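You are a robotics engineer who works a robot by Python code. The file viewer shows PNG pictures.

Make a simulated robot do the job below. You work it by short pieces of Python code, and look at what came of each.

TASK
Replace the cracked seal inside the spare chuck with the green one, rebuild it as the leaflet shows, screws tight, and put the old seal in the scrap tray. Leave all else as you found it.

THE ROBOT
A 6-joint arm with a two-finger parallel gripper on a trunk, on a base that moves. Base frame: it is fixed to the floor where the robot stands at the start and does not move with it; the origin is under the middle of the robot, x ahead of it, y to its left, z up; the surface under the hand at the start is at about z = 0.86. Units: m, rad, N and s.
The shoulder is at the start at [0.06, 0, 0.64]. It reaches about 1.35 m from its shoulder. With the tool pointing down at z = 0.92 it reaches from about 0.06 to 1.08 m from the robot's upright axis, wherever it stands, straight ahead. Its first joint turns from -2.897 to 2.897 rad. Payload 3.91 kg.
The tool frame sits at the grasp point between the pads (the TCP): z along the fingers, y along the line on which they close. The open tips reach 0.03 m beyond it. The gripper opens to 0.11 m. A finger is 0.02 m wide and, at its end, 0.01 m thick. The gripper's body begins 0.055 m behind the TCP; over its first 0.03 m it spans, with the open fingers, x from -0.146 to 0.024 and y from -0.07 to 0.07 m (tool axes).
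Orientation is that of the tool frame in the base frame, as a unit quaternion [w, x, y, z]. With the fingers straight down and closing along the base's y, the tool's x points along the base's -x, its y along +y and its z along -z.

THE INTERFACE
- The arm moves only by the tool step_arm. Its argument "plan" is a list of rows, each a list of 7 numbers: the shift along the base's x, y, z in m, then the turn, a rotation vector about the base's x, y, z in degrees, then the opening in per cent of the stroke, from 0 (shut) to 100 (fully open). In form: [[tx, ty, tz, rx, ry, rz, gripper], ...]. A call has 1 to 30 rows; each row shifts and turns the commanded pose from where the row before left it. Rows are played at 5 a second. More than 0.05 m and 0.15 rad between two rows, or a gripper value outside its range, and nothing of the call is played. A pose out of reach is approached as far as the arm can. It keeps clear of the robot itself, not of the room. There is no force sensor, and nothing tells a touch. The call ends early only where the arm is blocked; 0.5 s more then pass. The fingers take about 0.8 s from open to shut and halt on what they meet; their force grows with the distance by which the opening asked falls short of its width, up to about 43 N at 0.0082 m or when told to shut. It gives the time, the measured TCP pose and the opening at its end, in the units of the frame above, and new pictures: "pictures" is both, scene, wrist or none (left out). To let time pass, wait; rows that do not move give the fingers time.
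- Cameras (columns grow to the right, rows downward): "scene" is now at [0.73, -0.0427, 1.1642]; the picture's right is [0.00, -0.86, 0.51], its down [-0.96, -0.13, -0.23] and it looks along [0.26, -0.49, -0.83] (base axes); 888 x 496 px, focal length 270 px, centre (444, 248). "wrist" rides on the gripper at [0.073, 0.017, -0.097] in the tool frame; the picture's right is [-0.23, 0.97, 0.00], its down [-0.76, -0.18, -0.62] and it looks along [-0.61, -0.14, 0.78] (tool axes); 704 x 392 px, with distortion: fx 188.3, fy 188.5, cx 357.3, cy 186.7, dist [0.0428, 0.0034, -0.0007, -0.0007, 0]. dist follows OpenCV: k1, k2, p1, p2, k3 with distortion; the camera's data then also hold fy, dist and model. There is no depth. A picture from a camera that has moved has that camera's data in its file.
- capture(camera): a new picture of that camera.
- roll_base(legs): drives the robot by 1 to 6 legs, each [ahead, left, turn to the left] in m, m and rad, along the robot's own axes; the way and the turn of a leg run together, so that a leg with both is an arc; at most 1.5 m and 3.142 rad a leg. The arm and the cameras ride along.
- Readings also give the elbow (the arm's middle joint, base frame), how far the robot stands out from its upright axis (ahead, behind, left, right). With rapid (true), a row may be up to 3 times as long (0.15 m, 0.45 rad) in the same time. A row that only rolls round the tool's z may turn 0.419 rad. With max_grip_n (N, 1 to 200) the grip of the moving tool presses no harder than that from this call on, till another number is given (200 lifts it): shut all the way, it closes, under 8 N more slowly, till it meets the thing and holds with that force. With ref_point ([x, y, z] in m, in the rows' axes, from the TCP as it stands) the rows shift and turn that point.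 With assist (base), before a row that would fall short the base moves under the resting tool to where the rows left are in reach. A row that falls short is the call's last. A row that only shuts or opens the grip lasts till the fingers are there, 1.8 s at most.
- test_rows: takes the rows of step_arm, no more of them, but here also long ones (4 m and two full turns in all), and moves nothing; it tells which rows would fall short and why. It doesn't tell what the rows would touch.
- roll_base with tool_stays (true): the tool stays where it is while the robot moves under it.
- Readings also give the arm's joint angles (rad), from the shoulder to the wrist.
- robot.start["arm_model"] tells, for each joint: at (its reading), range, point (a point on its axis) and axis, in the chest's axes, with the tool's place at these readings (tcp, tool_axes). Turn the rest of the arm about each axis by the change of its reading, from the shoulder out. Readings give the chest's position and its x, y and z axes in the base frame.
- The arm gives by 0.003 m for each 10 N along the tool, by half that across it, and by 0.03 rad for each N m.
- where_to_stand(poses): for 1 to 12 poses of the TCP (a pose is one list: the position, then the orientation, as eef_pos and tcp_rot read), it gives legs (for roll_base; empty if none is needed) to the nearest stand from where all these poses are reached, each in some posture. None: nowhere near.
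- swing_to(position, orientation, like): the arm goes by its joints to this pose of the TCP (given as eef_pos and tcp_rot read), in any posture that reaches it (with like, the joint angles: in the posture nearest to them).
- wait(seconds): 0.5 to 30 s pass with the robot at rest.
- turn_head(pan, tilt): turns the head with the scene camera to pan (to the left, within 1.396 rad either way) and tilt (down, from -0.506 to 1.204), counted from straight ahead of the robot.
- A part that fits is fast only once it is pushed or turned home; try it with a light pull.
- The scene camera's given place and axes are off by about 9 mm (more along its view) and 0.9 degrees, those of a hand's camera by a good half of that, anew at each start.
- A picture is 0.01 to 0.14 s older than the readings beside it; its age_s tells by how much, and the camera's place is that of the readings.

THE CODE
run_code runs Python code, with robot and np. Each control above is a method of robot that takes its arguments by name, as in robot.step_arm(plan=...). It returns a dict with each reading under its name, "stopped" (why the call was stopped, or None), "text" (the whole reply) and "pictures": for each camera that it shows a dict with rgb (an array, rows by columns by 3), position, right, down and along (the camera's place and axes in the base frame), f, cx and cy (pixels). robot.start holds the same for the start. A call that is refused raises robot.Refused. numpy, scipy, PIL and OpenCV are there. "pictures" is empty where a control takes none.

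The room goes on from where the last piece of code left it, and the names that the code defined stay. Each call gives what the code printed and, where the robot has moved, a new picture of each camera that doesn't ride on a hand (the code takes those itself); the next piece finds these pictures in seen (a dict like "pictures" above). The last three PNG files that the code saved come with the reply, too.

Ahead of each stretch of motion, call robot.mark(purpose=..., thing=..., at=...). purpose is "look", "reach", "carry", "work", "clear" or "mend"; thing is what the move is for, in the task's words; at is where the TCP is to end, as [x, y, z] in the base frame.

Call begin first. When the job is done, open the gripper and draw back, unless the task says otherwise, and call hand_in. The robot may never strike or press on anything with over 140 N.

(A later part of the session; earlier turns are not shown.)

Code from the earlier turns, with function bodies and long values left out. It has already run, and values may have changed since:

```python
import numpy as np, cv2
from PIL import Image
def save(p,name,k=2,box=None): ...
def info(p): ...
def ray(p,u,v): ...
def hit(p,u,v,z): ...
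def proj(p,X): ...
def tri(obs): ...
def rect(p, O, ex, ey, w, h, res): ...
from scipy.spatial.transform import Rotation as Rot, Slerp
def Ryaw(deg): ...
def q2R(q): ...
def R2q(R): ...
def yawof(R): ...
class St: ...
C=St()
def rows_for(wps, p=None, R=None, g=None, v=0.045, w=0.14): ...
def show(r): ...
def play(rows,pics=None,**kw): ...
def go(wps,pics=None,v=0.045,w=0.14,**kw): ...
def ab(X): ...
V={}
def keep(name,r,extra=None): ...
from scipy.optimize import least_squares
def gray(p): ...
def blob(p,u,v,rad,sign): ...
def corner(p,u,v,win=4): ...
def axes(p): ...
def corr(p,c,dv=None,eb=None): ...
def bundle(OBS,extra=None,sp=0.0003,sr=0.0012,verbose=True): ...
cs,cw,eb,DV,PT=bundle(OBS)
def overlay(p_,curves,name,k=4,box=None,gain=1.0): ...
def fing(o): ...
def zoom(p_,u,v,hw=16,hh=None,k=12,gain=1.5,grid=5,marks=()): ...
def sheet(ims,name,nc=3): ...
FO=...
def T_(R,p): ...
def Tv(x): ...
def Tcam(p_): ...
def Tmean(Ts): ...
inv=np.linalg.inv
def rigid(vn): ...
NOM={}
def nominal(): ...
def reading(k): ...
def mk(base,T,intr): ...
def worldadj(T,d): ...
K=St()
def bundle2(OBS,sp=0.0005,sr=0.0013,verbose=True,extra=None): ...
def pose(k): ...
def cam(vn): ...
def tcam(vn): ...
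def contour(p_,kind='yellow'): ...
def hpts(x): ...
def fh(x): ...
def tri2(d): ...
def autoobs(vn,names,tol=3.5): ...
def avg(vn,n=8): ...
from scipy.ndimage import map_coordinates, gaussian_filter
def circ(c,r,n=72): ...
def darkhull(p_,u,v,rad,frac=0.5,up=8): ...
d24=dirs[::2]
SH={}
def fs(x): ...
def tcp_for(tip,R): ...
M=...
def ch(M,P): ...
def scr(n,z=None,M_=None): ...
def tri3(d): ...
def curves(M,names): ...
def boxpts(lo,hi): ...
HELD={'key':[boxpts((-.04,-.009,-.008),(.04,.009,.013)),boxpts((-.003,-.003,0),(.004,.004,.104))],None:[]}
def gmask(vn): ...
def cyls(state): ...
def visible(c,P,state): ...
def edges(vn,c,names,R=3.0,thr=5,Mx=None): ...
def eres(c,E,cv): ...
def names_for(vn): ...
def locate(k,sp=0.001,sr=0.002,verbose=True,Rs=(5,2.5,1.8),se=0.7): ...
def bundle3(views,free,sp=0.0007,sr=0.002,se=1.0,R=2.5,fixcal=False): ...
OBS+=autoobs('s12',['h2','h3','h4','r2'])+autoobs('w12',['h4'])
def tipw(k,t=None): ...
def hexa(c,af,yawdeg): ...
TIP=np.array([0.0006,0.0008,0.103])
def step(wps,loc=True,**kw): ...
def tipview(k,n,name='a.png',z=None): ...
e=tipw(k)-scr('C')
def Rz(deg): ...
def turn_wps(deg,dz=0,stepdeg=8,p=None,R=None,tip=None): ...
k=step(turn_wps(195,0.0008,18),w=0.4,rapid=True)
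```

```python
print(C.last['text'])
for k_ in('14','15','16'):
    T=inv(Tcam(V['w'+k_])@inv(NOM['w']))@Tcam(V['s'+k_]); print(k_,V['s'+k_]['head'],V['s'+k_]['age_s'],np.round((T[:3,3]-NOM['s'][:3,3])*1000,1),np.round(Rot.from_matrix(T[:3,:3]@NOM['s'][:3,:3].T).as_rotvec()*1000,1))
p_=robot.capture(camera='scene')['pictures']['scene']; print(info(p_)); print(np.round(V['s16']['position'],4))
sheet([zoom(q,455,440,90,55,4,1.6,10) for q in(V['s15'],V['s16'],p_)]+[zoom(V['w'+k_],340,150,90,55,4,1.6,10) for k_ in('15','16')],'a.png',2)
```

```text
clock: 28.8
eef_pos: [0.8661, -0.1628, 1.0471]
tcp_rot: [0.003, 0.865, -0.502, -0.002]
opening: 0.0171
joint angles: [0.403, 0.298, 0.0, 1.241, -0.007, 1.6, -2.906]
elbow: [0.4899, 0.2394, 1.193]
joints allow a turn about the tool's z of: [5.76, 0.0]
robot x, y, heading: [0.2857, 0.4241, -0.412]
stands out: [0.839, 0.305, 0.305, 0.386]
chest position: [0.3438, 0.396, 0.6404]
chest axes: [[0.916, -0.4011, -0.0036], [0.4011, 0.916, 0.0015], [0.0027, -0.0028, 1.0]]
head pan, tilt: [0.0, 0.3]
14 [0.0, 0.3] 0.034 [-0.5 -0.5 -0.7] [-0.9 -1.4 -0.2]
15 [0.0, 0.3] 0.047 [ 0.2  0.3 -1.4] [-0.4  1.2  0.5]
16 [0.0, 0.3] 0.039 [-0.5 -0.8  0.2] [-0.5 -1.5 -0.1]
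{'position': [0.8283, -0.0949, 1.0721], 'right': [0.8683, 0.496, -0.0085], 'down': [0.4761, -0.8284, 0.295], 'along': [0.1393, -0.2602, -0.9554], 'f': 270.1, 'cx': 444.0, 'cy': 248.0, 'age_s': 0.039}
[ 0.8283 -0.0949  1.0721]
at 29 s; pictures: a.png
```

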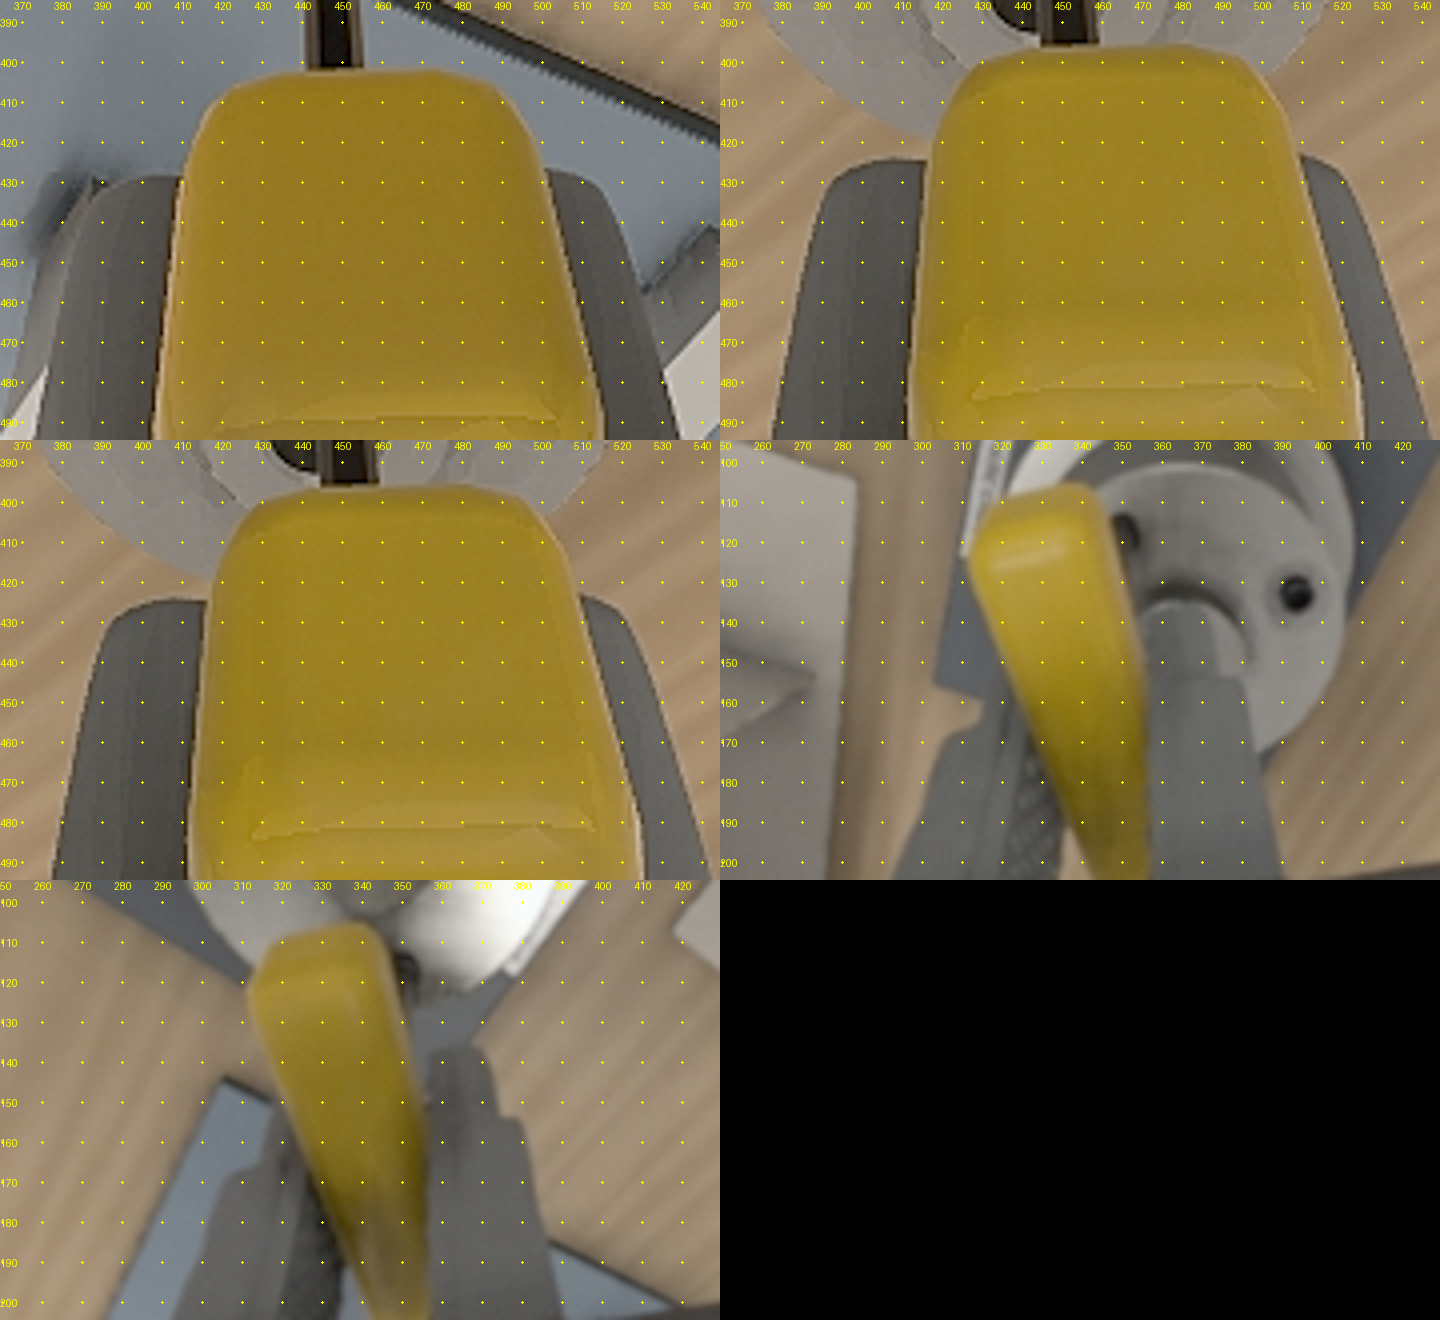

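```python
def measure(img,uv,R,sg=0.8,thr=5,closed=False):
    img=cv2.GaussianBlur(img.astype(np.float32),(0,0),sg); H,W_=img.shape[:2]; ts=np.arange(-R-.5,R+.51,0.25)
    t=np.gradient(uv,axis=0); t/=np.linalg.norm(t,axis=1)[:,None]; nn=np.stack([t[:,1],-t[:,0]],1)
    S=uv[:,None,None]+nn[:,None,None]*ts[None,:,None,None]+t[:,None,None]*np.array([-1,0,1])[None,None,:,None]
    pr=np.stack([map_coordinates(img[...,k],[S[...,1],S[...,0]],order=1,mode='nearest').mean(2) for k in range(3)],-1)
    g=np.linalg.norm(pr[:,4:]-pr[:,:-4],axis=2); tt=ts[2:-2]; j=np.argmax(g*np.exp(-(tt/(R*1.3))**2),1); I=[];U=[]
    for a in range(len(uv)):
        k=j[a]
        if not(2<uv[a,0]<W_-3 and 2<uv[a,1]<H-3): continue
        while 0<k<len(tt)-1 and max(g[a,k-1],g[a,k+1])>g[a,k]: k+=1 if g[a,k+1]>g[a,k-1] else -1
        if k in(0,len(tt)-1) or g[a,k]<thr: continue
        y0,y1,y2=g[a,k-1:k+2]; I.append(a); U.append(uv[a]+nn[a]*(tt[k]+0.125*(y0-y2)/(y0-2*y1+y2-1e-9)))
    I=np.array(I,int); return I,np.array(U).reshape(-1,2),nn[I]
def resample(P,n):
    P=np.array(P,float); s=np.r_[0,np.cumsum(np.linalg.norm(np.diff(P,axis=0),axis=1))]; t=np.linspace(0,s[-1],n)
    return np.stack([np.interp(t,s,P[:,i]) for i in range(P.shape[1])],1)
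FC={}
for s,poly in {1:[(366,429.5),(352,429.5),(344,430.5),(338,433),(335,436.5),(325,459),(311,492)],-1:[(539,426.3),(551,426),(557,426),(565,428),(570.5,432),(584,457),(601,492)]}.items():
    uv=resample(poly,40)
    for R in(3,1.5):
        I,U,nn=measure(V['s8']['rgb'],uv,R); uv=resample(gaussian_filter(U,(0.7,0),mode='nearest'),40)
    P=[]
    for u,v in uv:
        O,d=ray(tcam('s8'),u,v); P.append(O+d*(-0.0095-O[0])/d[0]-[0,s*.0491/2,0])
    FC[s]=np.array(P)
print(np.round(FC[1][::5]*1000,1),np.round(FC[-1][::5]*1000,1))
def headT(h):
    c1=np.array([0,0,-0.129]); c2=np.array([-0.085,0,-0.129]); R1=Rot.from_rotvec([h[0],0,0]).as_matrix(); R2=Rot.from_rotvec([0,h[1],0]).as_matrix()
    return T_(R1,c1-R1@c1)@T_(R2,c2-R2@c2)
K.head={}
def Tc(vn,h=None): return K.T['w'] if vn[0]=='w' else headT(K.head.get(vn[1:],(0,0)) if h is None else h)@K.T['s']
def cam(vn): return mk(V[vn],pose(vn[1:])@Tc(vn),K.intr[vn[0]]) if rigid(vn) else K.cams[vn]
def tcam(vn,h=None): return mk(V[vn],Tc(vn,h),K.intr[vn[0]])
def headfit(k,verbose=False):
    vn='s'+k; o=V[vn]['open']; x=np.zeros(3); m=np.zeros(V[vn]['rgb'].shape[:2],np.uint8)
    for R in(8,3,1.8):
        for b in HELD[V[vn].get('held')]: 
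            m[:]=m if b is not HELD[V[vn].get('held')][0] else 0
            cv2.fillConvexPoly(m,cv2.convexHull(np.clip(proj(tcam(vn,x[:2]),b),-3000,3000).round().astype(np.int32)),1)
        E={}
        for s in(1,-1):
            uv=proj(tcam(vn,x[:2]),FC[s]+[0,s*(o/2+x[2]),0]); I,U,nn=measure(V[vn]['rgb'],uv,R); ok=m[U[:,1].astype(int).clip(0,495),U[:,0].astype(int).clip(0,887)]==0
            E[s]=(I[ok],U[ok],nn[ok])
        def f(x): return np.concatenate([((proj(tcam(vn,x[:2]),FC[s][I]+[0,s*(o/2+x[2]),0])-U)*nn).sum(1)/.5 for s,(I,U,nn) in E.items()]+[x/[.005,.005,.0005]])
        sol=least_squares(f,x,loss='soft_l1' if R>4 else 'cauchy',x_scale=.001); x=sol.x
    K.head[k]=x[:2]
    if verbose: print('head',k,np.round(x*1000,2),'med %.2f n %d'%(np.median(np.abs(sol.fun))*.5,len(sol.fun)-3))
for k_ in range(6,17): headfit(str(k_),True)
```

```text
[[-9.5  1.4 29.5]
 [-9.5  4.9 29.6]
 [-9.5  8.1 29. ]
 [-9.5  9.8 26.7]
 [-9.5 10.2 23.8]
 [-9.5 10.3 20.9]
 [-9.5 10.3 18.3]
 [-9.5 10.3 15.8]] [[ -9.5  -1.9  29.6]
 [ -9.5  -5.7  29.6]
 [ -9.5  -9.1  28.9]
 [ -9.5 -10.4  26.2]
 [ -9.5 -10.7  23.1]
 [ -9.5 -10.8  20.2]
 [ -9.5 -10.7  17.4]
 [ -9.5 -10.8  14.8]]
head 6 [ 4.95  2.33 -0.1 ] med 0.11 n 80
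head 7 [ 2.37  0.66 -0.02] med 0.11 n 80
head 8 [-0.02  0.03  0.  ] med 0.03 n 80
head 9 [-0.2  -0.13  0.13] med 0.04 n 80
head 10 [-0.05 -0.35  0.37] med 0.08 n 66
head 11 [-0.04 -0.46  0.32] med 0.08 n 66
head 12 [-0.4  -0.15  0.31] med 0.10 n 62
head 13 [-0.48 -0.1   0.32] med 0.11 n 65
head 14 [-0.54 -0.37  0.34] med 0.13 n 63
head 15 [3.18 0.4  0.29] med 0.13 n 64
head 16 [ 5.39  6.69 -1.23] med 0.16 n 58
at 29 s; pictures: none, as the robot has not moved
```

```python
def fillmask(c,bs,shape):
    m=np.zeros(shape,np.uint8)
    for b in bs: cv2.fillConvexPoly(m,cv2.convexHull(np.clip(proj(c,b),-3000,3000).round().astype(np.int32)),1)
    return m
HMASK={'key':[boxpts((-.038,-.0082,-.006),(.038,.0082,.011))]}
def headfit(k,verbose=False):
    vn='s'+k; o=V[vn]['open']; held=V[vn].get('held'); g0=0.0003 if held else 0.; best=None
    for x in ([0,0,g0],[.005,0,g0],[.005,.005,g0],[0,.005,g0]):
        x=np.array(x,float)
        for R in(4,2,1.5):
            m=fillmask(tcam(vn,x[:2]),HMASK.get(held,[]),(496,888)); E={}
            for s in(1,-1):
                uv=proj(tcam(vn,x[:2]),FC[s]+[0,s*(o/2+x[2]),0]); I,U,nn=measure(V[vn]['rgb'],uv,R); ok=m[uv[I,1].astype(int).clip(0,495),uv[I,0].astype(int).clip(0,887)]==0
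                E[s]=(I[ok],U[ok],nn[ok])
            def f(x): return np.concatenate([((proj(tcam(vn,x[:2]),FC[s][I]+[0,s*(o/2+x[2]),0])-U)*nn).sum(1)/.5 for s,(I,U,nn) in E.items()]+[(x-[.003,.003,g0])/[.005,.005,.0002]])
            sol=least_squares(f,x,loss='cauchy',x_scale=.001); x=sol.x
        sc_=(np.abs(sol.fun)<0.8).sum()
        if best is None or sc_>best[0]: best=(sc_,x,sol.fun)
    K.head[k]=best[1][:2]
    if verbose: print('head',k,np.round(best[1]*1000,2),'med %.2f in %d/%d'%(np.median(np.abs(best[2]))*.5,best[0],len(best[2])))
for k_ in range(6,17): headfit(str(k_),k_>13)
def locate(k,sp=0.001,sr=0.002,verbose=True,Rs=(5,2.5,1.8),se=0.7):
    RD=reading(k); vs=[c+k for c in 'sw' if c+k in V]; d=np.zeros(6); oo={vn:[o for o in OBS if o[1]==vn] for vn in vs}
    if k not in K.head: headfit(k)
    TC={vn:Tc(vn) for vn in vs}
    for R in Rs:
        T=worldadj(RD,d); E={vn:edges(vn,mk(V[vn],T@TC[vn],K.intr[vn[0]]),names_for(vn),R if vn[0]=='s' else max(1.8,R*.6)) if 'state' in V[vn] else {} for vn in vs}
        cv=curves(M,names_for(vs[0]))
        def f(d):
            T=worldadj(RD,d); out=[d/([sp]*3+[sr]*3)]
            for vn in vs:
                c=mk(V[vn],T@TC[vn],K.intr[vn[0]]); out.append(eres(c,E[vn],cv)/se)
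                if oo[vn]:
                    a=np.array([o[2:5] for o in oo[vn]]); out.append(((proj(c,np.array([PT[o[0]] for o in oo[vn]]))-a[:,:2])/a[:,2:]).ravel())
            return np.concatenate(out)
        sol=least_squares(f,d,loss='cauchy' if R<4 else 'soft_l1',f_scale=1,x_scale=.001); d=sol.x
    K.pose[k]=worldadj(RD,d); q=V[vs[0]]
    if verbose: print('pose',k,np.round(K.pose[k][:3,3],4),'vs read',np.round(d*1000,1),'vs cmd',np.round((K.pose[k][:3,3]-q['cp'])*1000,1),np.round(Rot.from_matrix(K.pose[k][:3,:3]@q['cR'].T).as_rotvec()*1000,1),'head',np.round(K.head[k]*1000,1),'med %.2f n %d'%(np.median(np.abs(sol.fun))*se,len(sol.fun)-6))
    return K.pose[k]
FOV={.0772:'6',.0601:'7',.0491:'8'}
def bundle3(views,free,sp=0.0007,sr=0.002,se=1.0,R=2.5):
    cnt={}
    for o in OBS: cnt[o[0]]=cnt.get(o[0],0)+1
    OB=[o for o in OBS if cnt[o[0]]>1]; pts=sorted({o[0] for o in OB}); vs=sorted({o[1] for o in OB}|set(views)); kk=lambda vn: vn[1:] if rigid(vn) else vn
    E={vn:edges(vn,cam(vn),names_for(vn),R) for vn in views}; allnames=sorted({n for e in E.values() for n in e})
    nominal()
    ks=sorted({kk(v) for v in vs}); RD={kk(v):reading(v[1:]) if rigid(v) else Tcam(V[v]) for v in vs}
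    byv={vn:[o for o in OB if o[1]==vn] for vn in vs}; HT={vn:headT(K.head.get(vn[1:],(0,0))) if vn[0]=='s' else np.eye(4) for vn in vs}
    idx={vn:np.array([pts.index(o[0]) for o in byv[vn]],int) for vn in vs}; uvs={vn:np.array([o[2:5] for o in byv[vn]]).reshape(-1,3) for vn in vs}
    fo={('w',0):np.array([o[1:] for o in FO if o[0]=='w'])}; fo.update({('s',k):np.array([o[1:] for o in FO if o[0]=='s' and o[1]==op]) for op,k in FOV.items()}); N=36+len(free)
    def un(x): return dict(s=x[:9],w=x[9:18]),dict(s=x[18:24],w=x[24:30]),x[30:33],x[33:36],dict(M,**dict(zip(free,x[36:N]))),x[N:N+6*len(ks)].reshape(-1,6),x[N+6*len(ks):].reshape(-1,3)
    pr=np.array([.008,.008,.008,.012,.012,.012,.4,.4,.001]); m0=np.array([M[n] for n in free]); pm=np.array([0]*6+[-.5,-.5,0])
    sig=np.array([[sp]*3+([sr]*3 if k not in V else [.004]*3) for k in ks])
    def getcam(vn,c,dn,eb,dv):
        cc=c[vn[0]]; T=worldadj(RD[kk(vn)],dv[ks.index(kk(vn))])
        if rigid(vn): T=T@HT[vn]@NOM[vn[0]]@Tv(cc[:6])
        else:
            T=T@Tv(cc[:6])@Tv(dn[vn[0]])
            if V[vn].get('early'): T=Tv(np.array([eb[0],eb[1],0,0,0,eb[2]]))@T
        return mk(V[vn],T,cc[6:])
    def f(x):
        c,dn,eb,fg,Mx,dv,X=un(x); out=[]; cv=curves(Mx,allnames); CMs={}
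        for vn in vs:
            cm=CMs[vn]=getcam(vn,c,dn,eb,dv)
            if len(idx[vn]): out.append(((proj(cm,X[idx[vn]])-uvs[vn][:,:2])/uvs[vn][:,2:]).ravel())
            if vn in E: out.append(eres(cm,E[vn],cv)/se)
        for (n,vn),h in SH.items():
            if vn in vs and vn[0]=='s':
                cn=scr(n,None,Mx); P=np.vstack([circ(cn,Mx['rs'],36),circ([*cn[:2],Mx['zc']],Mx['rs'],36)])
                out.append(((proj(CMs[vn],P)@d24.T).max(0)-h)/0.7)
        for (s,k),F in fo.items():
            P=np.stack([F[:,2]*(0.0095+fg[0]),F[:,1]*(F[:,0]/2+fg[1]),0*F[:,0]+0.03+fg[2]],1)
            out.append(((proj(mk(V[s+'8'],(HT['s'+k] if s=='s' else np.eye(4))@NOM[s]@Tv(c[s][:6]),c[s][6:]),P)-F[:,3:])/0.6).ravel())
        out+=[(c['s']-pm)/pr,(c['w']-pm)/pr,dn['s']/([.0005]*3+[.003]*3),dn['w']/([.0004]*3+[.001]*3),eb/.002,fg/.001,(dv/sig).ravel(),(x[36:N]-m0)/0.01]
        return np.concatenate(out)
    def vec(T): return np.concatenate([T[:3,3],Rot.from_matrix(T[:3,:3]).as_rotvec()])
    dv0=[np.concatenate([K.pose[k][:3,3]-RD[k][:3,3],Rot.from_matrix(K.pose[k][:3,:3]@RD[k][:3,:3].T).as_rotvec()]) if k in K.pose else np.zeros(6) for k in ks]
    x0=np.concatenate([vec(inv(NOM['s'])@K.T['s']),K.intr['s'],vec(inv(NOM['w'])@K.T['w']),K.intr['w'],np.zeros(18),m0,np.ravel(dv0),np.ravel([PT[n] for n in pts])])
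    sol=least_squares(f,x0,loss='soft_l1',f_scale=1.0,x_scale='jac',max_nfev=10)
    c,dn,eb,fg,Mx,dv,X=un(sol.x); sd=np.sqrt(np.diag(np.linalg.inv(sol.jac.T@sol.jac)))
    # keep the finger outline tied to picture 8
    uv8={s:proj(tcam('s8',(0,0)),FC[s]+[0,s*.0491/2,0]) for s in FC}
    K.T={s:NOM[s]@Tv(c[s][:6]) for s in 'sw'}; K.intr={s:c[s][6:] for s in 'sw'}
    for s in FC: FC[s]=np.array([O+d*(-0.0095-O[0])/d[0]-[0,s*.0491/2,0] for O,d in(ray(tcam('s8',(0,0)),*a) for a in uv8[s])])
    K.pose.update({k:worldadj(RD[k],d_) for k,d_ in zip(ks,dv) if k not in V}); K.cams={vn:getcam(vn,c,dn,eb,dv) for vn in vs if not rigid(vn)}
    PT.update(zip(pts,X)); M.update(Mx); m=[1000]*6+[1,1,1000]
    print('cost',round(sol.cost,1),'n',len(sol.fun)-len(x0)); print('cs',np.round(c['s']*m,2),'+-',np.round(sd[:9]*m,2)); print('cw',np.round(c['w']*m,2)); print('eb',np.round(eb*1000,2),'fing',np.round(fg*1000,2),'Ts',np.round(K.T['s'][:3,3],4),'Tw',np.round(K.T['w'][:3,3],4))
    print({n:round(float(M[n]),5) for n in M}); print({k:np.round(d_*1000,1).tolist() for k,d_ in zip(ks,dv)})
    cv=curves(M,allnames); print({vn:(len(eres(cam(vn),E[vn],cv)),round(float(np.median(np.abs(eres(cam(vn),E[vn],cv)))),2)) for vn in E if E[vn]})
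for k_ in('14','15','16'): locate(k_)
CV=['s0','s1']+[c+k_ for k_ in('11','12','14','15','16') for c in 'sw']
for it in range(2): bundle3(CV,list(M))
for k_ in('14','15','16'): print(k_,np.round((tipw(k_)-scr('C'))*1000,2))
```

```text
head 14 [-0.52 -0.34  0.34] med 0.15 in 65/72
head 15 [3.17 0.37 0.29] med 0.15 in 59/71
head 16 [-6.32  6.3   0.51] med 0.08 in 72/75
pose 14 [ 0.8654 -0.1637  1.0473] vs read [-0.9 -0.3  0.6 -0.1 -2.5 -0.2] vs cmd [-0.5  0.6  2.7] [1.9 7.  2.9] head [-0.5 -0.3] med 0.34 n 425
pose 15 [ 0.8651 -0.1642  1.0472] vs read [-0.4 -0.   0.8  1.9 -6.6  0.2] vs cmd [-1.2  0.6  2.7] [ 3.4 -1.9  0.7] head [3.2 0.4] med 0.30 n 377
pose 16 [ 0.8668 -0.1641  1.0472] vs read [ 0.  -0.6 -0.4 15.  -0.3 -0. ] vs cmd [-0.5 -1.1  1.8] [10.7  5.3 -0.9] head [-6.3  6.3] med 0.41 n 389
cost 488.5 n 3155
cs [-3.11 -4.29 -8.19 -5.49  7.85 11.31 -1.03 -0.88 -0.83] +- [0.19 0.34 0.88 1.23 1.31 1.54 0.3  0.33 1.09]
cw [ 6.    4.19  3.15 -2.5   9.36  0.92 -0.24 -0.88  0.06]
eb [-0.15 -0.08 -0.08] fing [-0.03  0.7  -0.41] Ts [-0.0854  0.0029 -0.0312] Tw [ 0.0663  0.0214 -0.0979]
{'cx': 0.88259, 'cy': -0.19523, 'phi': -0.3021, 'rc': 0.04795, 'zc': 0.94091, 'rb': 0.01756, 'zb': 0.9543, 'ri': 0.00879, 'rf': 0.06068, 'zf': 0.89056, 'zp': 0.86961, 'rs': 0.00479, 'zs': 0.94683, 'rbc': 0.03614, 'ha': 0.07467, 'hb': 0.08503}
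{'10': [-0.4, 0.1, 0.3, 0.1, 0.5, -1.2], '11': [-0.5, 0.2, 0.6, 0.3, 0.4, 0.7], '12': [0.3, 0.2, 0.4, -0.1, -0.3, -0.5], '14': [-1.0, 0.0, 0.6, -0.5, -0.8, -0.1], '15': [-0.5, 0.1, 0.9, 0.9, -4.3, 0.4], '16': [0.4, -0.1, -0.5, 12.0, -1.6, 0.4], '6': [0.4, 0.7, 0.0, 1.8, -1.4, -0.4], '7': [-0.1, 0.0, -0.6, -0.3, -0.0, 0.9], '8': [0.0, -0.1, 0.1, 0.1, 0.5, -0.9], '9': [-0.5, -0.1, -0.2, -0.1, 0.7, 0.0], 's0': [-0.0, -0.0, -0.4, -0.3, 0.8, 0.5], 's1': [-0.2, -0.1, -0.1, 0.1, 0.5, -0.4], 's5': [-0.1, -0.1, 0.0, -0.2, 0.3, -0.0], 'w0': [0.1, 0.2, -0.0, 0.7, -0.1, 0.8]}
{'s0': (287, 0.34), 's1': (280, 0.47), 's11': (244, 0.35), 'w11': (95, 0.36), 's12': (265, 0.37), 'w12': (183, 0.29), 's14': (263, 0.34), 'w14': (177, 0.26), 's15': (261, 0.4), 'w15': (127, 0.27), 's16': (195, 0.41), 'w16': (207, 0.52)}
cost 489.4 n 3158
cs [-3.11 -4.25 -8.21 -5.46  7.65 11.03 -0.98 -0.77 -0.9 ] +- [0.19 0.34 0.89 1.22 1.29 1.52 0.29 0.31 1.12]
cw [ 6.17  4.27  3.17 -1.89  9.85  0.98 -0.03 -0.96  0.07]
eb [-0.15 -0.09 -0.1 ] fing [-0.04  0.7  -0.43] Ts [-0.0853  0.0029 -0.0313] Tw [ 0.0662  0.0215 -0.098 ]
{'cx': 0.88266, 'cy': -0.19526, 'phi': -0.30197, 'rc': 0.04795, 'zc': 0.94091, 'rb': 0.01757, 'zb': 0.95431, 'ri': 0.00879, 'rf': 0.06069, 'zf': 0.89058, 'zp': 0.86965, 'rs': 0.0048, 'zs': 0.94682, 'rbc': 0.03615, 'ha': 0.07466, 'hb': 0.08504}
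{'10': [-0.4, 0.1, 0.3, 0.1, 0.4, -1.2], '11': [-0.5, 0.2, 0.7, 0.6, 0.1, 0.7], '12': [0.3, 0.2, 0.4, 0.1, -0.5, -0.5], '14': [-0.9, 0.1, 0.6, -0.7, -0.3, -0.2], '15': [-0.4, 0.1, 0.9, 0.7, -3.5, 0.4], '16': [0.5, 0.0, -0.5, 10.4, -1.9, 0.2], '6': [0.3, 0.5, 0.0, 2.0, -1.3, -0.5], '7': [-0.0, 0.0, -0.5, -0.4, 0.2, 0.9], '8': [0.1, -0.0, 0.0, 0.0, 0.9, -1.0], '9': [-0.5, -0.0, -0.3, -0.1, 0.6, -0.0], 's0': [0.0, -0.0, -0.3, -0.5, 0.9, 0.3], 's1': [-0.2, -0.2, -0.1, 0.1, 0.6, -0.5], 's5': [-0.1, -0.1, 0.0, -0.3, 0.4, -0.1], 'w0': [0.1, 0.2, -0.1, 0.6, -0.0, 0.9]}
{'s0': (287, 0.34), 's1': (283, 0.47), 's11': (244, 0.37), 'w11': (95, 0.35), 's12': (266, 0.36), 'w12': (184, 0.28), 's14': (263, 0.35), 'w14': (177, 0.27), 's15': (261, 0.4), 'w15': (126, 0.25), 's16': (194, 0.44), 'w16': (207, 0.51)}
14 [-0.31  0.27 -2.55]
15 [-0.06  0.16 -2.57]
16 [ 0.45 -0.51 -2.8 ]
at 29 s; pictures: none, as the robot has not moved
```

```python
# finger edge points of every view (found with the per-view fit), then a translation-only fit
FE={}
def fingedges(k,c=None):
    vn='s'+k; o=V[vn]['open']; held=V[vn].get('held'); c=c or tcam(vn); g0=0.0003 if held else 0.
    m=fillmask(c,HMASK.get(held,[]),(496,888)); E={}
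    for s in(1,-1):
        uv=proj(c,FC[s]+[0,s*(o/2+g0),0]); I,U,nn=measure(V[vn]['rgb'],uv,1.5); ok=m[uv[I,1].astype(int).clip(0,495),uv[I,0].astype(int).clip(0,887)]==0
        E[s]=(I[ok],U[ok],nn[ok])
    return E
for k_ in map(str,range(6,17)):
    FE[k_]=fingedges(k_); o=V['s'+k_]['open']
    def f(x):
        c=mk(V['s'+k_],T_(np.eye(3),[x[0],x[1],0])@K.T['s'],K.intr['s'])
        return np.concatenate([((proj(c,FC[s][I]+[0,s*(o/2+x[2]),0])-U)*nn).sum(1)/.5 for s,(I,U,nn) in FE[k_].items()])
    sol=least_squares(f,np.zeros(3),loss='soft_l1',x_scale=.001); print(k_,'yaw %.1f'%yawof(V['s'+k_]['R']),np.round(sol.x*1000,2),'med %.2f'%(np.median(np.abs(sol.fun))*.5))
    V['s'+k_]['dxy']=sol.x[:2]
Am=[];bm=[]
for k_ in map(str,range(6,17)):
    R=V['s'+k_]['R']; Am.append(np.hstack([R.T[:2,:2],np.eye(2)])); bm.append(V['s'+k_]['dxy'])
Am=np.vstack(Am);bm=np.concatenate(bm); x=np.linalg.lstsq(Am,bm,rcond=None)[0]; print(np.round(x*1000,2),np.round((Am@x-bm).reshape(-1,2)*1000,2).tolist())
```

```text
6 yaw -49.9 [ 0.58 -0.73 -0.25] med 0.11
7 yaw -80.2 [ 0.16 -0.36 -0.06] med 0.10
8 yaw -103.1 [0.01 0.   0.  ] med 0.03
9 yaw -104.5 [-0.03  0.03  0.13] med 0.05
10 yaw -104.5 [-0.06  0.01  0.37] med 0.09
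11 yaw -104.5 [-0.09  0.01  0.32] med 0.10
12 yaw -107.0 [0.04 0.06 0.29] med 0.10
13 yaw -107.0 [-0.    0.07  0.31] med 0.11
14 yaw -107.0 [-0.07  0.08  0.34] med 0.12
15 yaw -75.2 [ 0.06 -0.47  0.29] med 0.14
16 yaw 119.7 [1.67 0.89 0.31] med 0.07
[-0.36 -0.96  1.    0.13] [[-0.09, -0.03], [-0.05, -0.03], [-0.03, -0.0], [0.01, -0.01], [0.04, 0.02], [0.07, 0.02], [-0.06, 0.01], [-0.02, -0.0], [0.04, -0.01], [0.1, 0.01], [-0.01, 0.03]]
at 29 s; pictures: none, as the robot has not moved
```

```python
WOF=np.array([-0.00036,-0.00096,0])
def headT(h): return T_(np.eye(3),[h[0],h[1],0])
def headfit(k,verbose=False): K.head[k]=(V['s'+k]['R'].T@WOF)[:2]
for k_ in range(6,17): headfit(str(k_))
K.T['s']=T_(np.eye(3),[0.001,0.00013,0])@K.T['s']
for vn in('s0','s1','s5'):
    if vn=='s5': V[vn].pop('head',None)
    V[vn]['position']=np.array(V[vn]['position'])+WOF
def bundle3(views,free,sp=0.0007,sr=0.002,se=1.0,R=2.5):
    cnt={}
    for o in OBS: cnt[o[0]]=cnt.get(o[0],0)+1
    OB=[o for o in OBS if cnt[o[0]]>1]; pts=sorted({o[0] for o in OB}); vs=sorted({o[1] for o in OB}|set(views)); kk=lambda vn: vn[1:] if rigid(vn) else vn
    E={vn:edges(vn,cam(vn),names_for(vn),R) for vn in views}; allnames=sorted({n for e in E.values() for n in e})
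    nominal()
    ks=sorted({kk(v) for v in vs}); RD={kk(v):reading(v[1:]) if rigid(v) else Tcam(V[v]) for v in vs}
    byv={vn:[o for o in OB if o[1]==vn] for vn in vs}; HT={vn:headT(K.head.get(vn[1:],(0,0))) if vn[0]=='s' else np.eye(4) for vn in vs}
    idx={vn:np.array([pts.index(o[0]) for o in byv[vn]],int) for vn in vs}; uvs={vn:np.array([o[2:5] for o in byv[vn]]).reshape(-1,3) for vn in vs}
    fo={('w',0):np.array([o[1:] for o in FO if o[0]=='w'])}; fo.update({('s',k):np.array([o[1:] for o in FO if o[0]=='s' and o[1]==op]) for op,k in FOV.items()}); N=36+len(free)
    def un(x): return dict(s=x[:9],w=x[9:18]),dict(s=x[18:24],w=x[24:30]),x[30:33],x[33:36],dict(M,**dict(zip(free,x[36:N]))),x[N:N+6*len(ks)].reshape(-1,6),x[N+6*len(ks):].reshape(-1,3)
    pr=np.array([.008,.008,.008,.012,.012,.012,.4,.4,.001]); m0=np.array([M[n] for n in free]); pm=np.array([0]*6+[-.5,-.5,0])
    def getcam(vn,c,dn,eb,dv):
        cc=c[vn[0]]; T=worldadj(RD[kk(vn)],dv[ks.index(kk(vn))])
        if rigid(vn): T=T@HT[vn]@NOM[vn[0]]@Tv(cc[:6])
        else:
            T=T@Tv(cc[:6])@Tv(dn[vn[0]])
            if V[vn].get('early'): T=Tv(np.array([eb[0],eb[1],0,0,0,eb[2]]))@T
        return mk(V[vn],T,cc[6:])
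    def f(x):
        c,dn,eb,fg,Mx,dv,X=un(x); out=[]; cv=curves(Mx,allnames); CMs={}
        for vn in vs:
            cm=CMs[vn]=getcam(vn,c,dn,eb,dv)
            if len(idx[vn]): out.append(((proj(cm,X[idx[vn]])-uvs[vn][:,:2])/uvs[vn][:,2:]).ravel())
            if vn in E: out.append(eres(cm,E[vn],cv)/se)
        for (n,vn),h in SH.items():
            if vn in vs and vn[0]=='s':
                cn=scr(n,None,Mx); P=np.vstack([circ(cn,Mx['rs'],36),circ([*cn[:2],Mx['zc']],Mx['rs'],36)])
                out.append(((proj(CMs[vn],P)@d24.T).max(0)-h)/0.7)
        for (s,k),F in fo.items():
            P=np.stack([F[:,2]*(0.0095+fg[0]),F[:,1]*(F[:,0]/2+fg[1]),0*F[:,0]+0.03+fg[2]],1)
            out.append(((proj(mk(V[s+'8'],(HT['s'+k] if s=='s' else np.eye(4))@NOM[s]@Tv(c[s][:6]),c[s][6:]),P)-F[:,3:])/0.6).ravel())
        out+=[(c['s']-pm)/pr,(c['w']-pm)/pr,dn['s']/([.0004]*3+[.001]*3),dn['w']/([.0004]*3+[.001]*3),eb/.002,fg/.001,(dv/([sp]*3+[sr]*3)).ravel(),(x[36:N]-m0)/0.01]
        return np.concatenate(out)
    def vec(T): return np.concatenate([T[:3,3],Rot.from_matrix(T[:3,:3]).as_rotvec()])
    dv0=[np.concatenate([K.pose[k][:3,3]-RD[k][:3,3],Rot.from_matrix(K.pose[k][:3,:3]@RD[k][:3,:3].T).as_rotvec()]) if k in K.pose else np.zeros(6) for k in ks]
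    x0=np.concatenate([vec(inv(NOM['s'])@K.T['s']),K.intr['s'],vec(inv(NOM['w'])@K.T['w']),K.intr['w'],np.zeros(18),m0,np.ravel(dv0),np.ravel([PT[n] for n in pts])])
    sol=least_squares(f,x0,loss='soft_l1',f_scale=1.0,x_scale='jac',max_nfev=10)
    c,dn,eb,fg,Mx,dv,X=un(sol.x); sd=np.sqrt(np.diag(np.linalg.inv(sol.jac.T@sol.jac)))
    uv8={s:proj(tcam('s8'),FC[s]+[0,s*.0491/2,0]) for s in FC}
    K.T={s:NOM[s]@Tv(c[s][:6]) for s in 'sw'}; K.intr={s:c[s][6:] for s in 'sw'}
    for s in FC: FC[s]=np.array([O+d*(-0.0095-O[0])/d[0]-[0,s*.0491/2,0] for O,d in(ray(tcam('s8'),*a) for a in uv8[s])])
    K.pose.update({k:worldadj(RD[k],d_) for k,d_ in zip(ks,dv) if k not in V}); K.cams={vn:getcam(vn,c,dn,eb,dv) for vn in vs if not rigid(vn)}
    PT.update(zip(pts,X)); M.update(Mx); m=[1000]*6+[1,1,1000]
    print('cost',round(sol.cost,1),'n',len(sol.fun)-len(x0)); print('cs',np.round(c['s']*m,2),'+-',np.round(sd[:9]*m,2)); print('cw',np.round(c['w']*m,2)); print('eb',np.round(eb*1000,2),'fing',np.round(fg*1000,2),'Ts',np.round(K.T['s'][:3,3],4),'Tw',np.round(K.T['w'][:3,3],4))
    print({n:round(float(M[n]),5) for n in M}); print({k:np.round(d_*1000,1).tolist() for k,d_ in zip(ks,dv)})
    cv=curves(M,allnames); print({vn:(len(eres(cam(vn),E[vn],cv)),round(float(np.median(np.abs(eres(cam(vn),E[vn],cv)))),2)) for vn in E if E[vn]})
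for k_ in('11','12','14','15','16'): locate(k_)
for it in range(2): bundle3(CV,list(M))
O,d=ray(tcam('s11'),445.05,320.3); print([np.round(O+d*(z-O[2])/d[2],4) for z in (.102,.103)])
for k_ in('14','15','16'): print(k_,np.round((tipw(k_)-scr('C'))*1000,2),np.round((inv(pose(k_))@np.append(scr('C'),1))[:3]*1000,2))
print({n:np.round(PT[n],4).tolist() for n in PT})
```

```text
pose 11 [ 0.8933 -0.1058  1.0363] vs read [-0.7 -0.1  0.7  1.4 -0.9  0.4] vs cmd [-1.7  2.2  1.3] [-0.2  3.6 -0. ] head [-1.  -0.1] med 0.33 n 351
pose 12 [ 0.8642 -0.1618  1.0565] vs read [ 0.1  0.2  0.4  0.2 -1.7 -0.5] vs cmd [-0.7  1.3  0.4] [1.3 4.  2.9] head [-1.  -0.1] med 0.29 n 454
pose 14 [ 0.8654 -0.1635  1.0473] vs read [-1.1 -0.   0.6 -0.7 -1.8 -0.2] vs cmd [-0.5  0.8  2.7] [1.  7.7 2.9] head [-1.  -0.1] med 0.29 n 430
pose 15 [ 0.8651 -0.1643  1.0473] vs read [-0.6 -0.1  0.9  1.  -2.8 -0.1] vs cmd [-1.2  0.5  2.7] [2.2 1.7 0.3] head [-0.8 -0.6] med 0.29 n 387
pose 16 [ 0.8669 -0.1634  1.0476] vs read [ 0.3  0.1  0.1  6.4 -0.2  1.6] vs cmd [-0.3 -0.4  2.3] [2.2 5.6 0.7] head [0.7 0.8] med 0.31 n 401
cost 437.8 n 3156
cs [-3.25 -3.29 -7.9  -5.44  7.71 11.13 -0.99 -0.76 -0.85] +- [0.17 0.31 0.81 1.13 1.08 1.33 0.27 0.31 1.04]
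cw [ 6.12  4.27  3.13 -1.91  9.91  1.11 -0.07 -0.97  0.09]
eb [0.16 0.1  0.09] fing [-0.04  0.68 -0.38] Ts [-0.0843  0.003  -0.0312] Tw [ 0.0662  0.0215 -0.098 ]
{'cx': 0.88263, 'cy': -0.1953, 'phi': -0.30222, 'rc': 0.04793, 'zc': 0.94093, 'rb': 0.01761, 'zb': 0.95427, 'ri': 0.00877, 'rf': 0.06069, 'zf': 0.89068, 'zp': 0.86959, 'rs': 0.0048, 'zs': 0.94681, 'rbc': 0.03615, 'ha': 0.0747, 'hb': 0.08502}
{'10': [-0.4, 0.1, 0.3, 0.1, 0.4, -1.0], '11': [-0.7, -0.0, 0.7, 1.3, -0.8, 0.7], '12': [0.2, 0.1, 0.4, 0.2, -1.5, -0.5], '14': [-1.0, -0.0, 0.6, -0.7, -1.3, -0.0], '15': [-0.5, -0.1, 0.9, 0.8, -2.5, -0.1], '16': [0.3, 0.1, 0.0, 6.0, -0.3, 0.5], '6': [-0.1, 0.4, 0.0, 1.2, 1.1, -0.3], '7': [-0.2, 0.0, -0.3, -0.3, 0.9, 1.0], '8': [0.1, -0.1, 0.1, 0.2, 0.7, -0.8], '9': [-0.5, -0.0, -0.3, -0.0, 0.5, 0.1], 's0': [0.2, 0.2, -0.1, 0.3, -0.3, 0.3], 's1': [0.1, 0.1, 0.0, 0.1, -0.2, -0.2], 's5': [-0.0, 0.1, 0.2, 0.3, -0.1, 0.2], 'w0': [-0.1, 0.1, -0.0, 0.2, 0.2, 0.4]}
{'s0': (287, 0.36), 's1': (284, 0.48), 's11': (244, 0.34), 'w11': (95, 0.32), 's12': (266, 0.35), 'w12': (183, 0.26), 's14': (263, 0.32), 'w14': (176, 0.28), 's15': (261, 0.37), 'w15': (126, 0.22), 's16': (192, 0.32), 'w16': (208, 0.29)}
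cost 432.9 n 3155
cs [-3.25 -3.3  -7.91 -5.43  7.78 11.3  -1.02 -0.74 -0.82] +- [0.16 0.31 0.81 1.11 1.06 1.33 0.26 0.3  1.02]
cw [ 6.02  4.28  3.11 -1.95  9.99  1.23 -0.11 -0.97  0.19]
eb [0.16 0.1  0.1 ] fing [-0.04  0.68 -0.37] Ts [-0.0843  0.003  -0.0313] Tw [ 0.0662  0.0214 -0.098 ]
{'cx': 0.8826, 'cy': -0.19532, 'phi': -0.3023, 'rc': 0.04792, 'zc': 0.94091, 'rb': 0.01761, 'zb': 0.95426, 'ri': 0.00877, 'rf': 0.06069, 'zf': 0.89069, 'zp': 0.86948, 'rs': 0.0048, 'zs': 0.94679, 'rbc': 0.03614, 'ha': 0.07474, 'hb': 0.08505}
{'10': [-0.4, 0.1, 0.3, 0.1, 0.3, -0.9], '11': [-0.6, 0.0, 0.6, 0.9, -0.4, 0.7], '12': [0.2, 0.1, 0.4, 0.1, -1.3, -0.5], '14': [-1.0, 0.0, 0.6, -0.9, -0.8, -0.0], '15': [-0.5, -0.0, 0.9, 0.6, -2.0, -0.1], '16': [0.2, 0.2, -0.1, 5.3, -0.5, 0.3], '6': [-0.0, 0.4, 0.1, 1.0, 1.1, -0.2], '7': [-0.1, 0.0, -0.3, -0.2, 0.8, 1.2], '8': [0.1, -0.1, 0.1, 0.3, 0.5, -0.7], '9': [-0.5, -0.0, -0.3, -0.0, 0.4, 0.3], 's0': [0.2, 0.2, -0.1, 0.3, -0.1, 0.3], 's1': [0.1, 0.0, 0.0, 0.2, -0.1, -0.2], 's5': [-0.0, 0.1, 0.1, 0.3, -0.1, 0.2], 'w0': [-0.1, 0.1, -0.0, 0.1, 0.3, 0.4]}
{'s0': (287, 0.34), 's1': (280, 0.48), 's11': (244, 0.33), 'w11': (95, 0.33), 's12': (266, 0.35), 'w12': (184, 0.27), 's14': (263, 0.33), 'w14': (176, 0.29), 's15': (261, 0.4), 'w15': (126, 0.22), 's16': (193, 0.35), 'w16': (209, 0.29)}
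[array([-0.0002,  0.0012,  0.102 ]), array([0.0005, 0.0012, 0.103 ])]
14 [-0.27  0.23 -2.56] [  0.45   1.11 100.44]
15 [-0.28  0.08 -2.55] [  0.46   1.05 100.45]
16 [ 0.06 -0.82 -2.33] [ -0.15   0.45 100.67]
{'cFL': [1.0419, 0.3938, 0.8647], 'cFR': [0.9169, -0.0756, 0.8695], 'cNL': [0.6832, 1.0721, 0.4502], 'cNR': [0.6299, -0.0008, 0.8706], 'h1': [0.7426, 0.1443, 0.8879], 'h2': [0.7313, 0.1008, 0.8879], 'h3': [0.72, 0.0573, 0.8879], 'h4': [0.7087, 0.0137, 0.888], 'l2': [0.7087, 0.2929, 0.87], 'p1': [0.9876, 0.3505, 0.8738], 'p2': [0.9747, 0.3018, 0.8738], 'p3': [0.9619, 0.2532, 0.8742], 'p4': [0.9494, 0.2045, 0.8741], 'peg': [0.8945, 0.3522, 0.8742], 'r1': [0.7342, 0.1588, 0.8879], 'r2': [0.6945, 0.0052, 0.888], 'speg': [0.803, 0.3778, 0.8803], 'key': [0.865, 0.0401, 0.9101]}
at 29 s; pictures: none, as the robot has not moved
```

```python
TIP=np.array([0.0003,0.0010,0.1028])
robot.mark(purpose='work',thing='screw',at=(C.p+[0,0,0.008]).tolist())
p1=C.p+[0,0,0.010]
k=step([(p1,None,None,0.005)]+turn_wps(-240,0,20,p=p1)+[(None,None,None)],w=0.4,rapid=True); tipview(k,'C')
```

```text
t 32.3 pos [0.8644, -0.1626, 1.0552] err [-1.1  0.9 -0.1] yaw -120.00 zax [ 2.7e-03 -7.0e-04 -1.0e+00] open 0.0171 q [0.408, 0.295, 0.0, 1.232, 0.0, 1.609, 1.272] stopped None
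pose 17 [ 0.8645 -0.1626  1.0548] vs read [-0.8  0.4  0.   0.3 -1.1 -0.5] vs cmd [-1.   0.9 -0.5] [ 0.6 -2.8  3.6] head [-1.   0.2] med 0.30 n 454
tip-screw [0.02 0.51 5.22] yaw -120.00
at 32 s; pictures: scene, a.png
```

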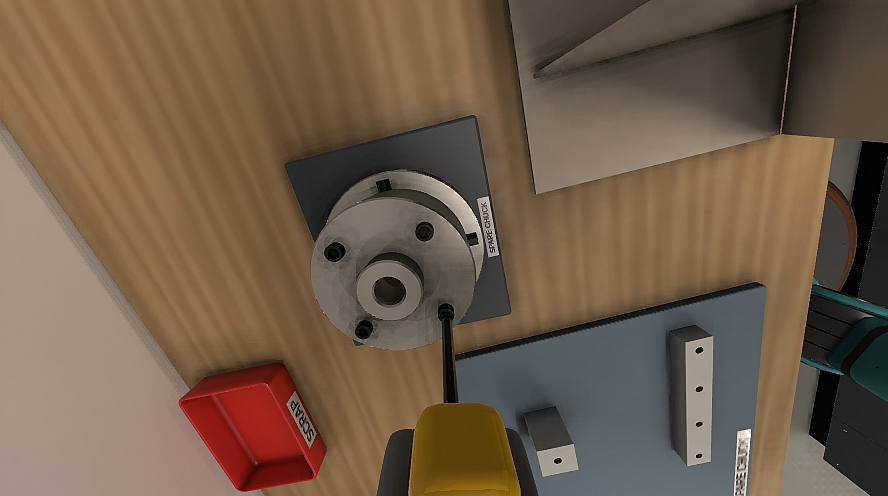

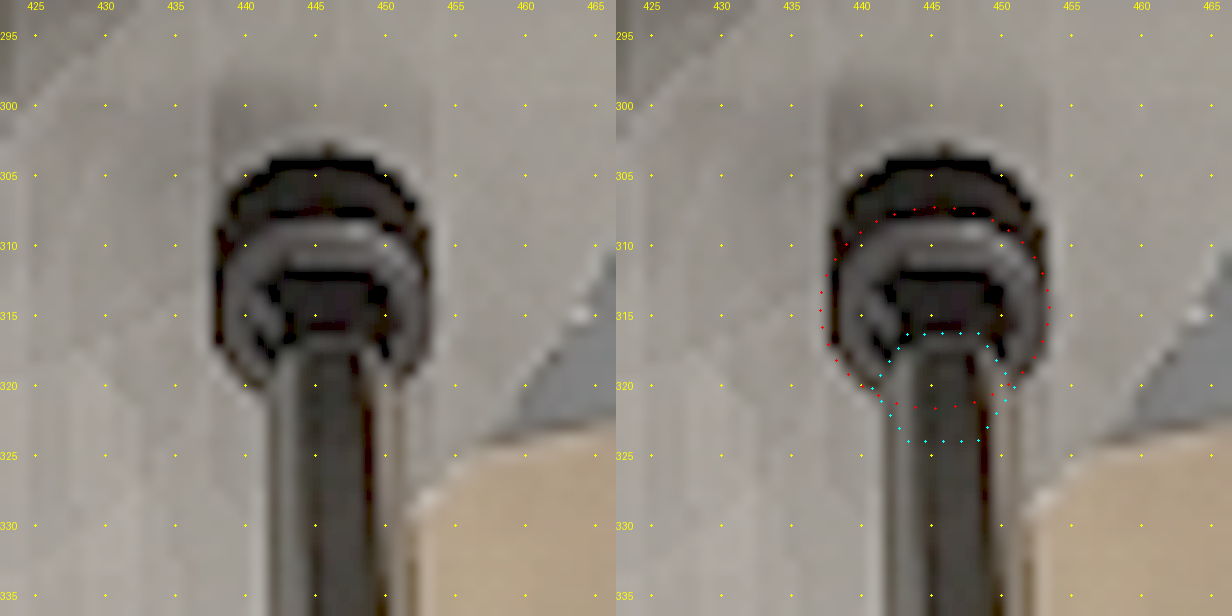

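```python
TIP=np.array([0.0002,0.0008,0.1027]); RISE=dict(A=0,B=0,C=0.0006,D=0); TURN=dict(A=0,B=0,C=227,D=0); LOG=[]
def stepq(wps,**kw):
    import io,contextlib
    with contextlib.redirect_stdout(io.StringIO()) as b: k=step(wps,**kw)
    if C.last['stopped']: print(b.getvalue())
    return k
def rel(k,n): return tipw(k)-scr(n)
def insert(k,n,press=0.0018):
    # from a hover: trim, then into the socket
    e=rel(k,n)
    if np.hypot(*e[:2])>0.0011:
        k=stepq([(C.p-e+[0,0,RISE[n]+0.0015],None,None),(None,None,None)]); e=rel(k,n); print('  trim',np.round(e*1000,2))
    zt=RISE[n]-0.0026-press; lat=-np.array([e[0],e[1],0])*0.9
    k=stepq([(C.p+lat+[0,0,min(0,RISE[n]+0.001-e[2])],None,None),(C.p+lat+[0,0,zt-e[2]],None,None,0.003),(None,None,None)])
    e=rel(k,n); depth=RISE[n]-e[2]; print(' ',k,'insert',n,np.round(e*1000,2),'depth %.2f'%(depth*1000),'press %.2f'%((pose(k)[2,3]-C.p[2])*1000))
    return k,depth>0.0016
def stroke(n,deg,dz=None):
    dz=deg/360*0.001 if dz is None else dz
    k=stepq(turn_wps(deg,dz,20)+[(None,None,None)],w=0.4,rapid=True); e=rel(k,n); TURN[n]+=deg
    print(' ',k,'stroke',n,'total',TURN[n],np.round(e*1000,2),'rise %.2f'%((e[2]+0.00255)*1000),'press %.2f'%((pose(k)[2,3]-C.p[2])*1000),'yaw lag %.2f'%(yawof(C.R)-yawof(pose(k)[:3,:3])),'open',C.last['opening'])
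    return k,e[2]+0.00255
def back(k,n,deg,h=0.003):
    p1=C.p+[0,0,RISE[n]+h-rel(k,n)[2]+pose(k)[2,3]-C.p[2]]
    k=stepq([(p1,None,None,0.005)]+turn_wps(deg,0,22,p=p1)+[(None,None,None)],w=0.42,rapid=True); print(' ',k,'hover',np.round(rel(k,n)*1000,2)); return k
k,ok=insert(k,'C')
if ok:
    k,RISE['C']=stroke('C',240); k=back(k,'C',-240)
    k,ok=insert(k,'C')
    if ok: k,RISE['C']=stroke('C',240); k=back(k,'C',-240)
tipview(k,'C')
```

```text
18 insert C [-0.27 -0.33 -1.79] depth 2.39 press 1.48
  19 stroke C total 467 [-0.21 -0.65 -1.27] rise 1.28 press 1.34 yaw lag -0.14 open 0.0171
  20 hover [ 0.27 -1.06  4.52]
  21 insert C [-0.24 -0.4  -1.15] depth 2.43 press 2.21
  22 stroke C total 707 [-0.34 -0.71 -0.63] rise 1.92 press 2.07 yaw lag -0.26 open 0.0171
  23 hover [0.01 0.1  5.83]
tip-screw [0.01 0.1  5.83] yaw -120.07
at 47 s; pictures: scene, a.png
```

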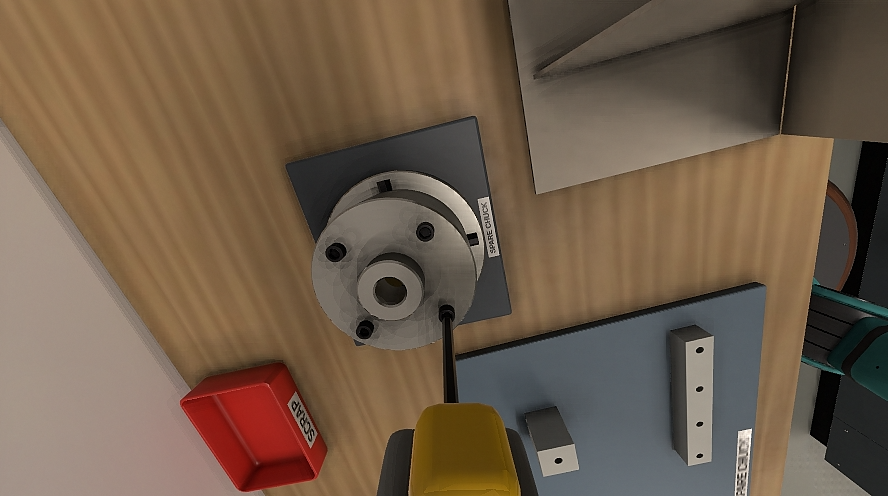

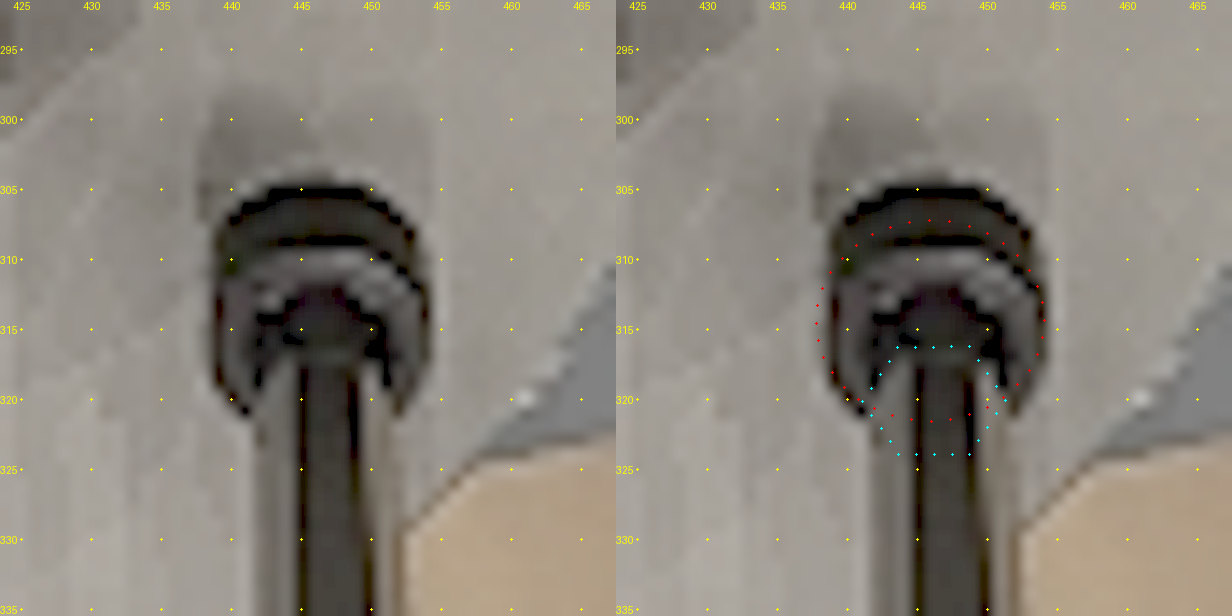

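```python
def topview(vn,c0,half=0.007,px=420,yaw=0):
    c=cam(vn); res=2*half/px; ex=Rz(yaw)@[0,-1,0]; ey=Rz(yaw)@[-1,0,0]
    return rect(c,np.array(c0)-half*ex-half*ey,ex,ey,2*half,2*half,res)
def gam(a,g=2.2): return Image.fromarray((255*(a/255.)**(1/g)).astype(np.uint8))
sheet([gam(topview('s'+k_,scr('C')+[0,0,z],yaw=y)) for k_,z,y in[('12',0,-107),('17',.0006,-120),('20',.0013,-120),('23',.0019,-120),('19',.0013,120),('22',.0019,120)]],'a.png',3)
```

```text
at 47 s; pictures: a.png
```

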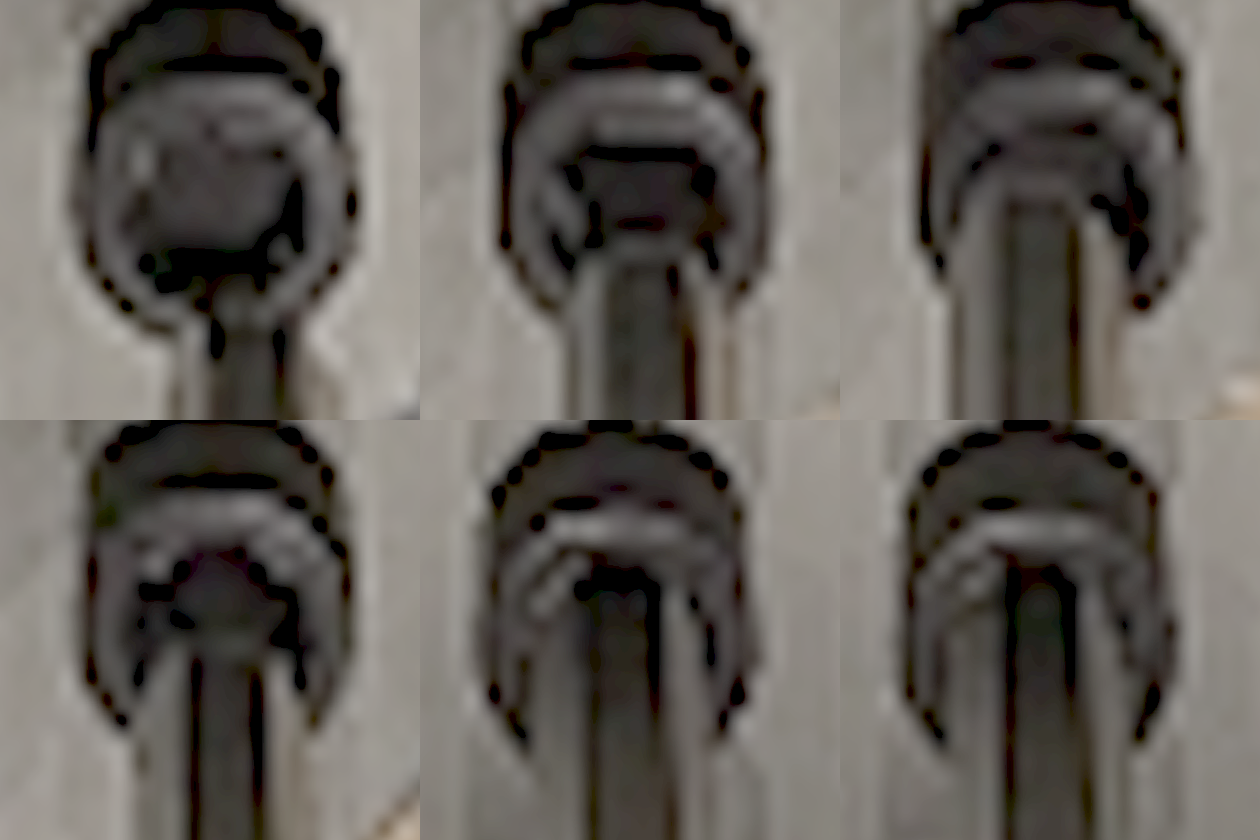

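```python
def back(k,n,deg,h=0.003):
    p1=C.p+[0,0,RISE[n]+h-rel(k,n)[2]+pose(k)[2,3]-C.p[2]]
    k=stepq([(p1,None,None,0.01),(None,None,None)]+turn_wps(deg,0,22,p=p1)+[(None,None,None)],w=0.42,rapid=True); print(' ',k,'hover',np.round(rel(k,n)*1000,2)); return k
k,ok=insert(k,'C',press=0.0008); tipview(k,'C')
```

```text
24 insert C [-0.23 -0.38 -0.41] depth 2.33 press 1.96
tip-screw [-0.23 -0.38 -0.41] yaw -120.03
at 48 s; pictures: scene, a.png
```

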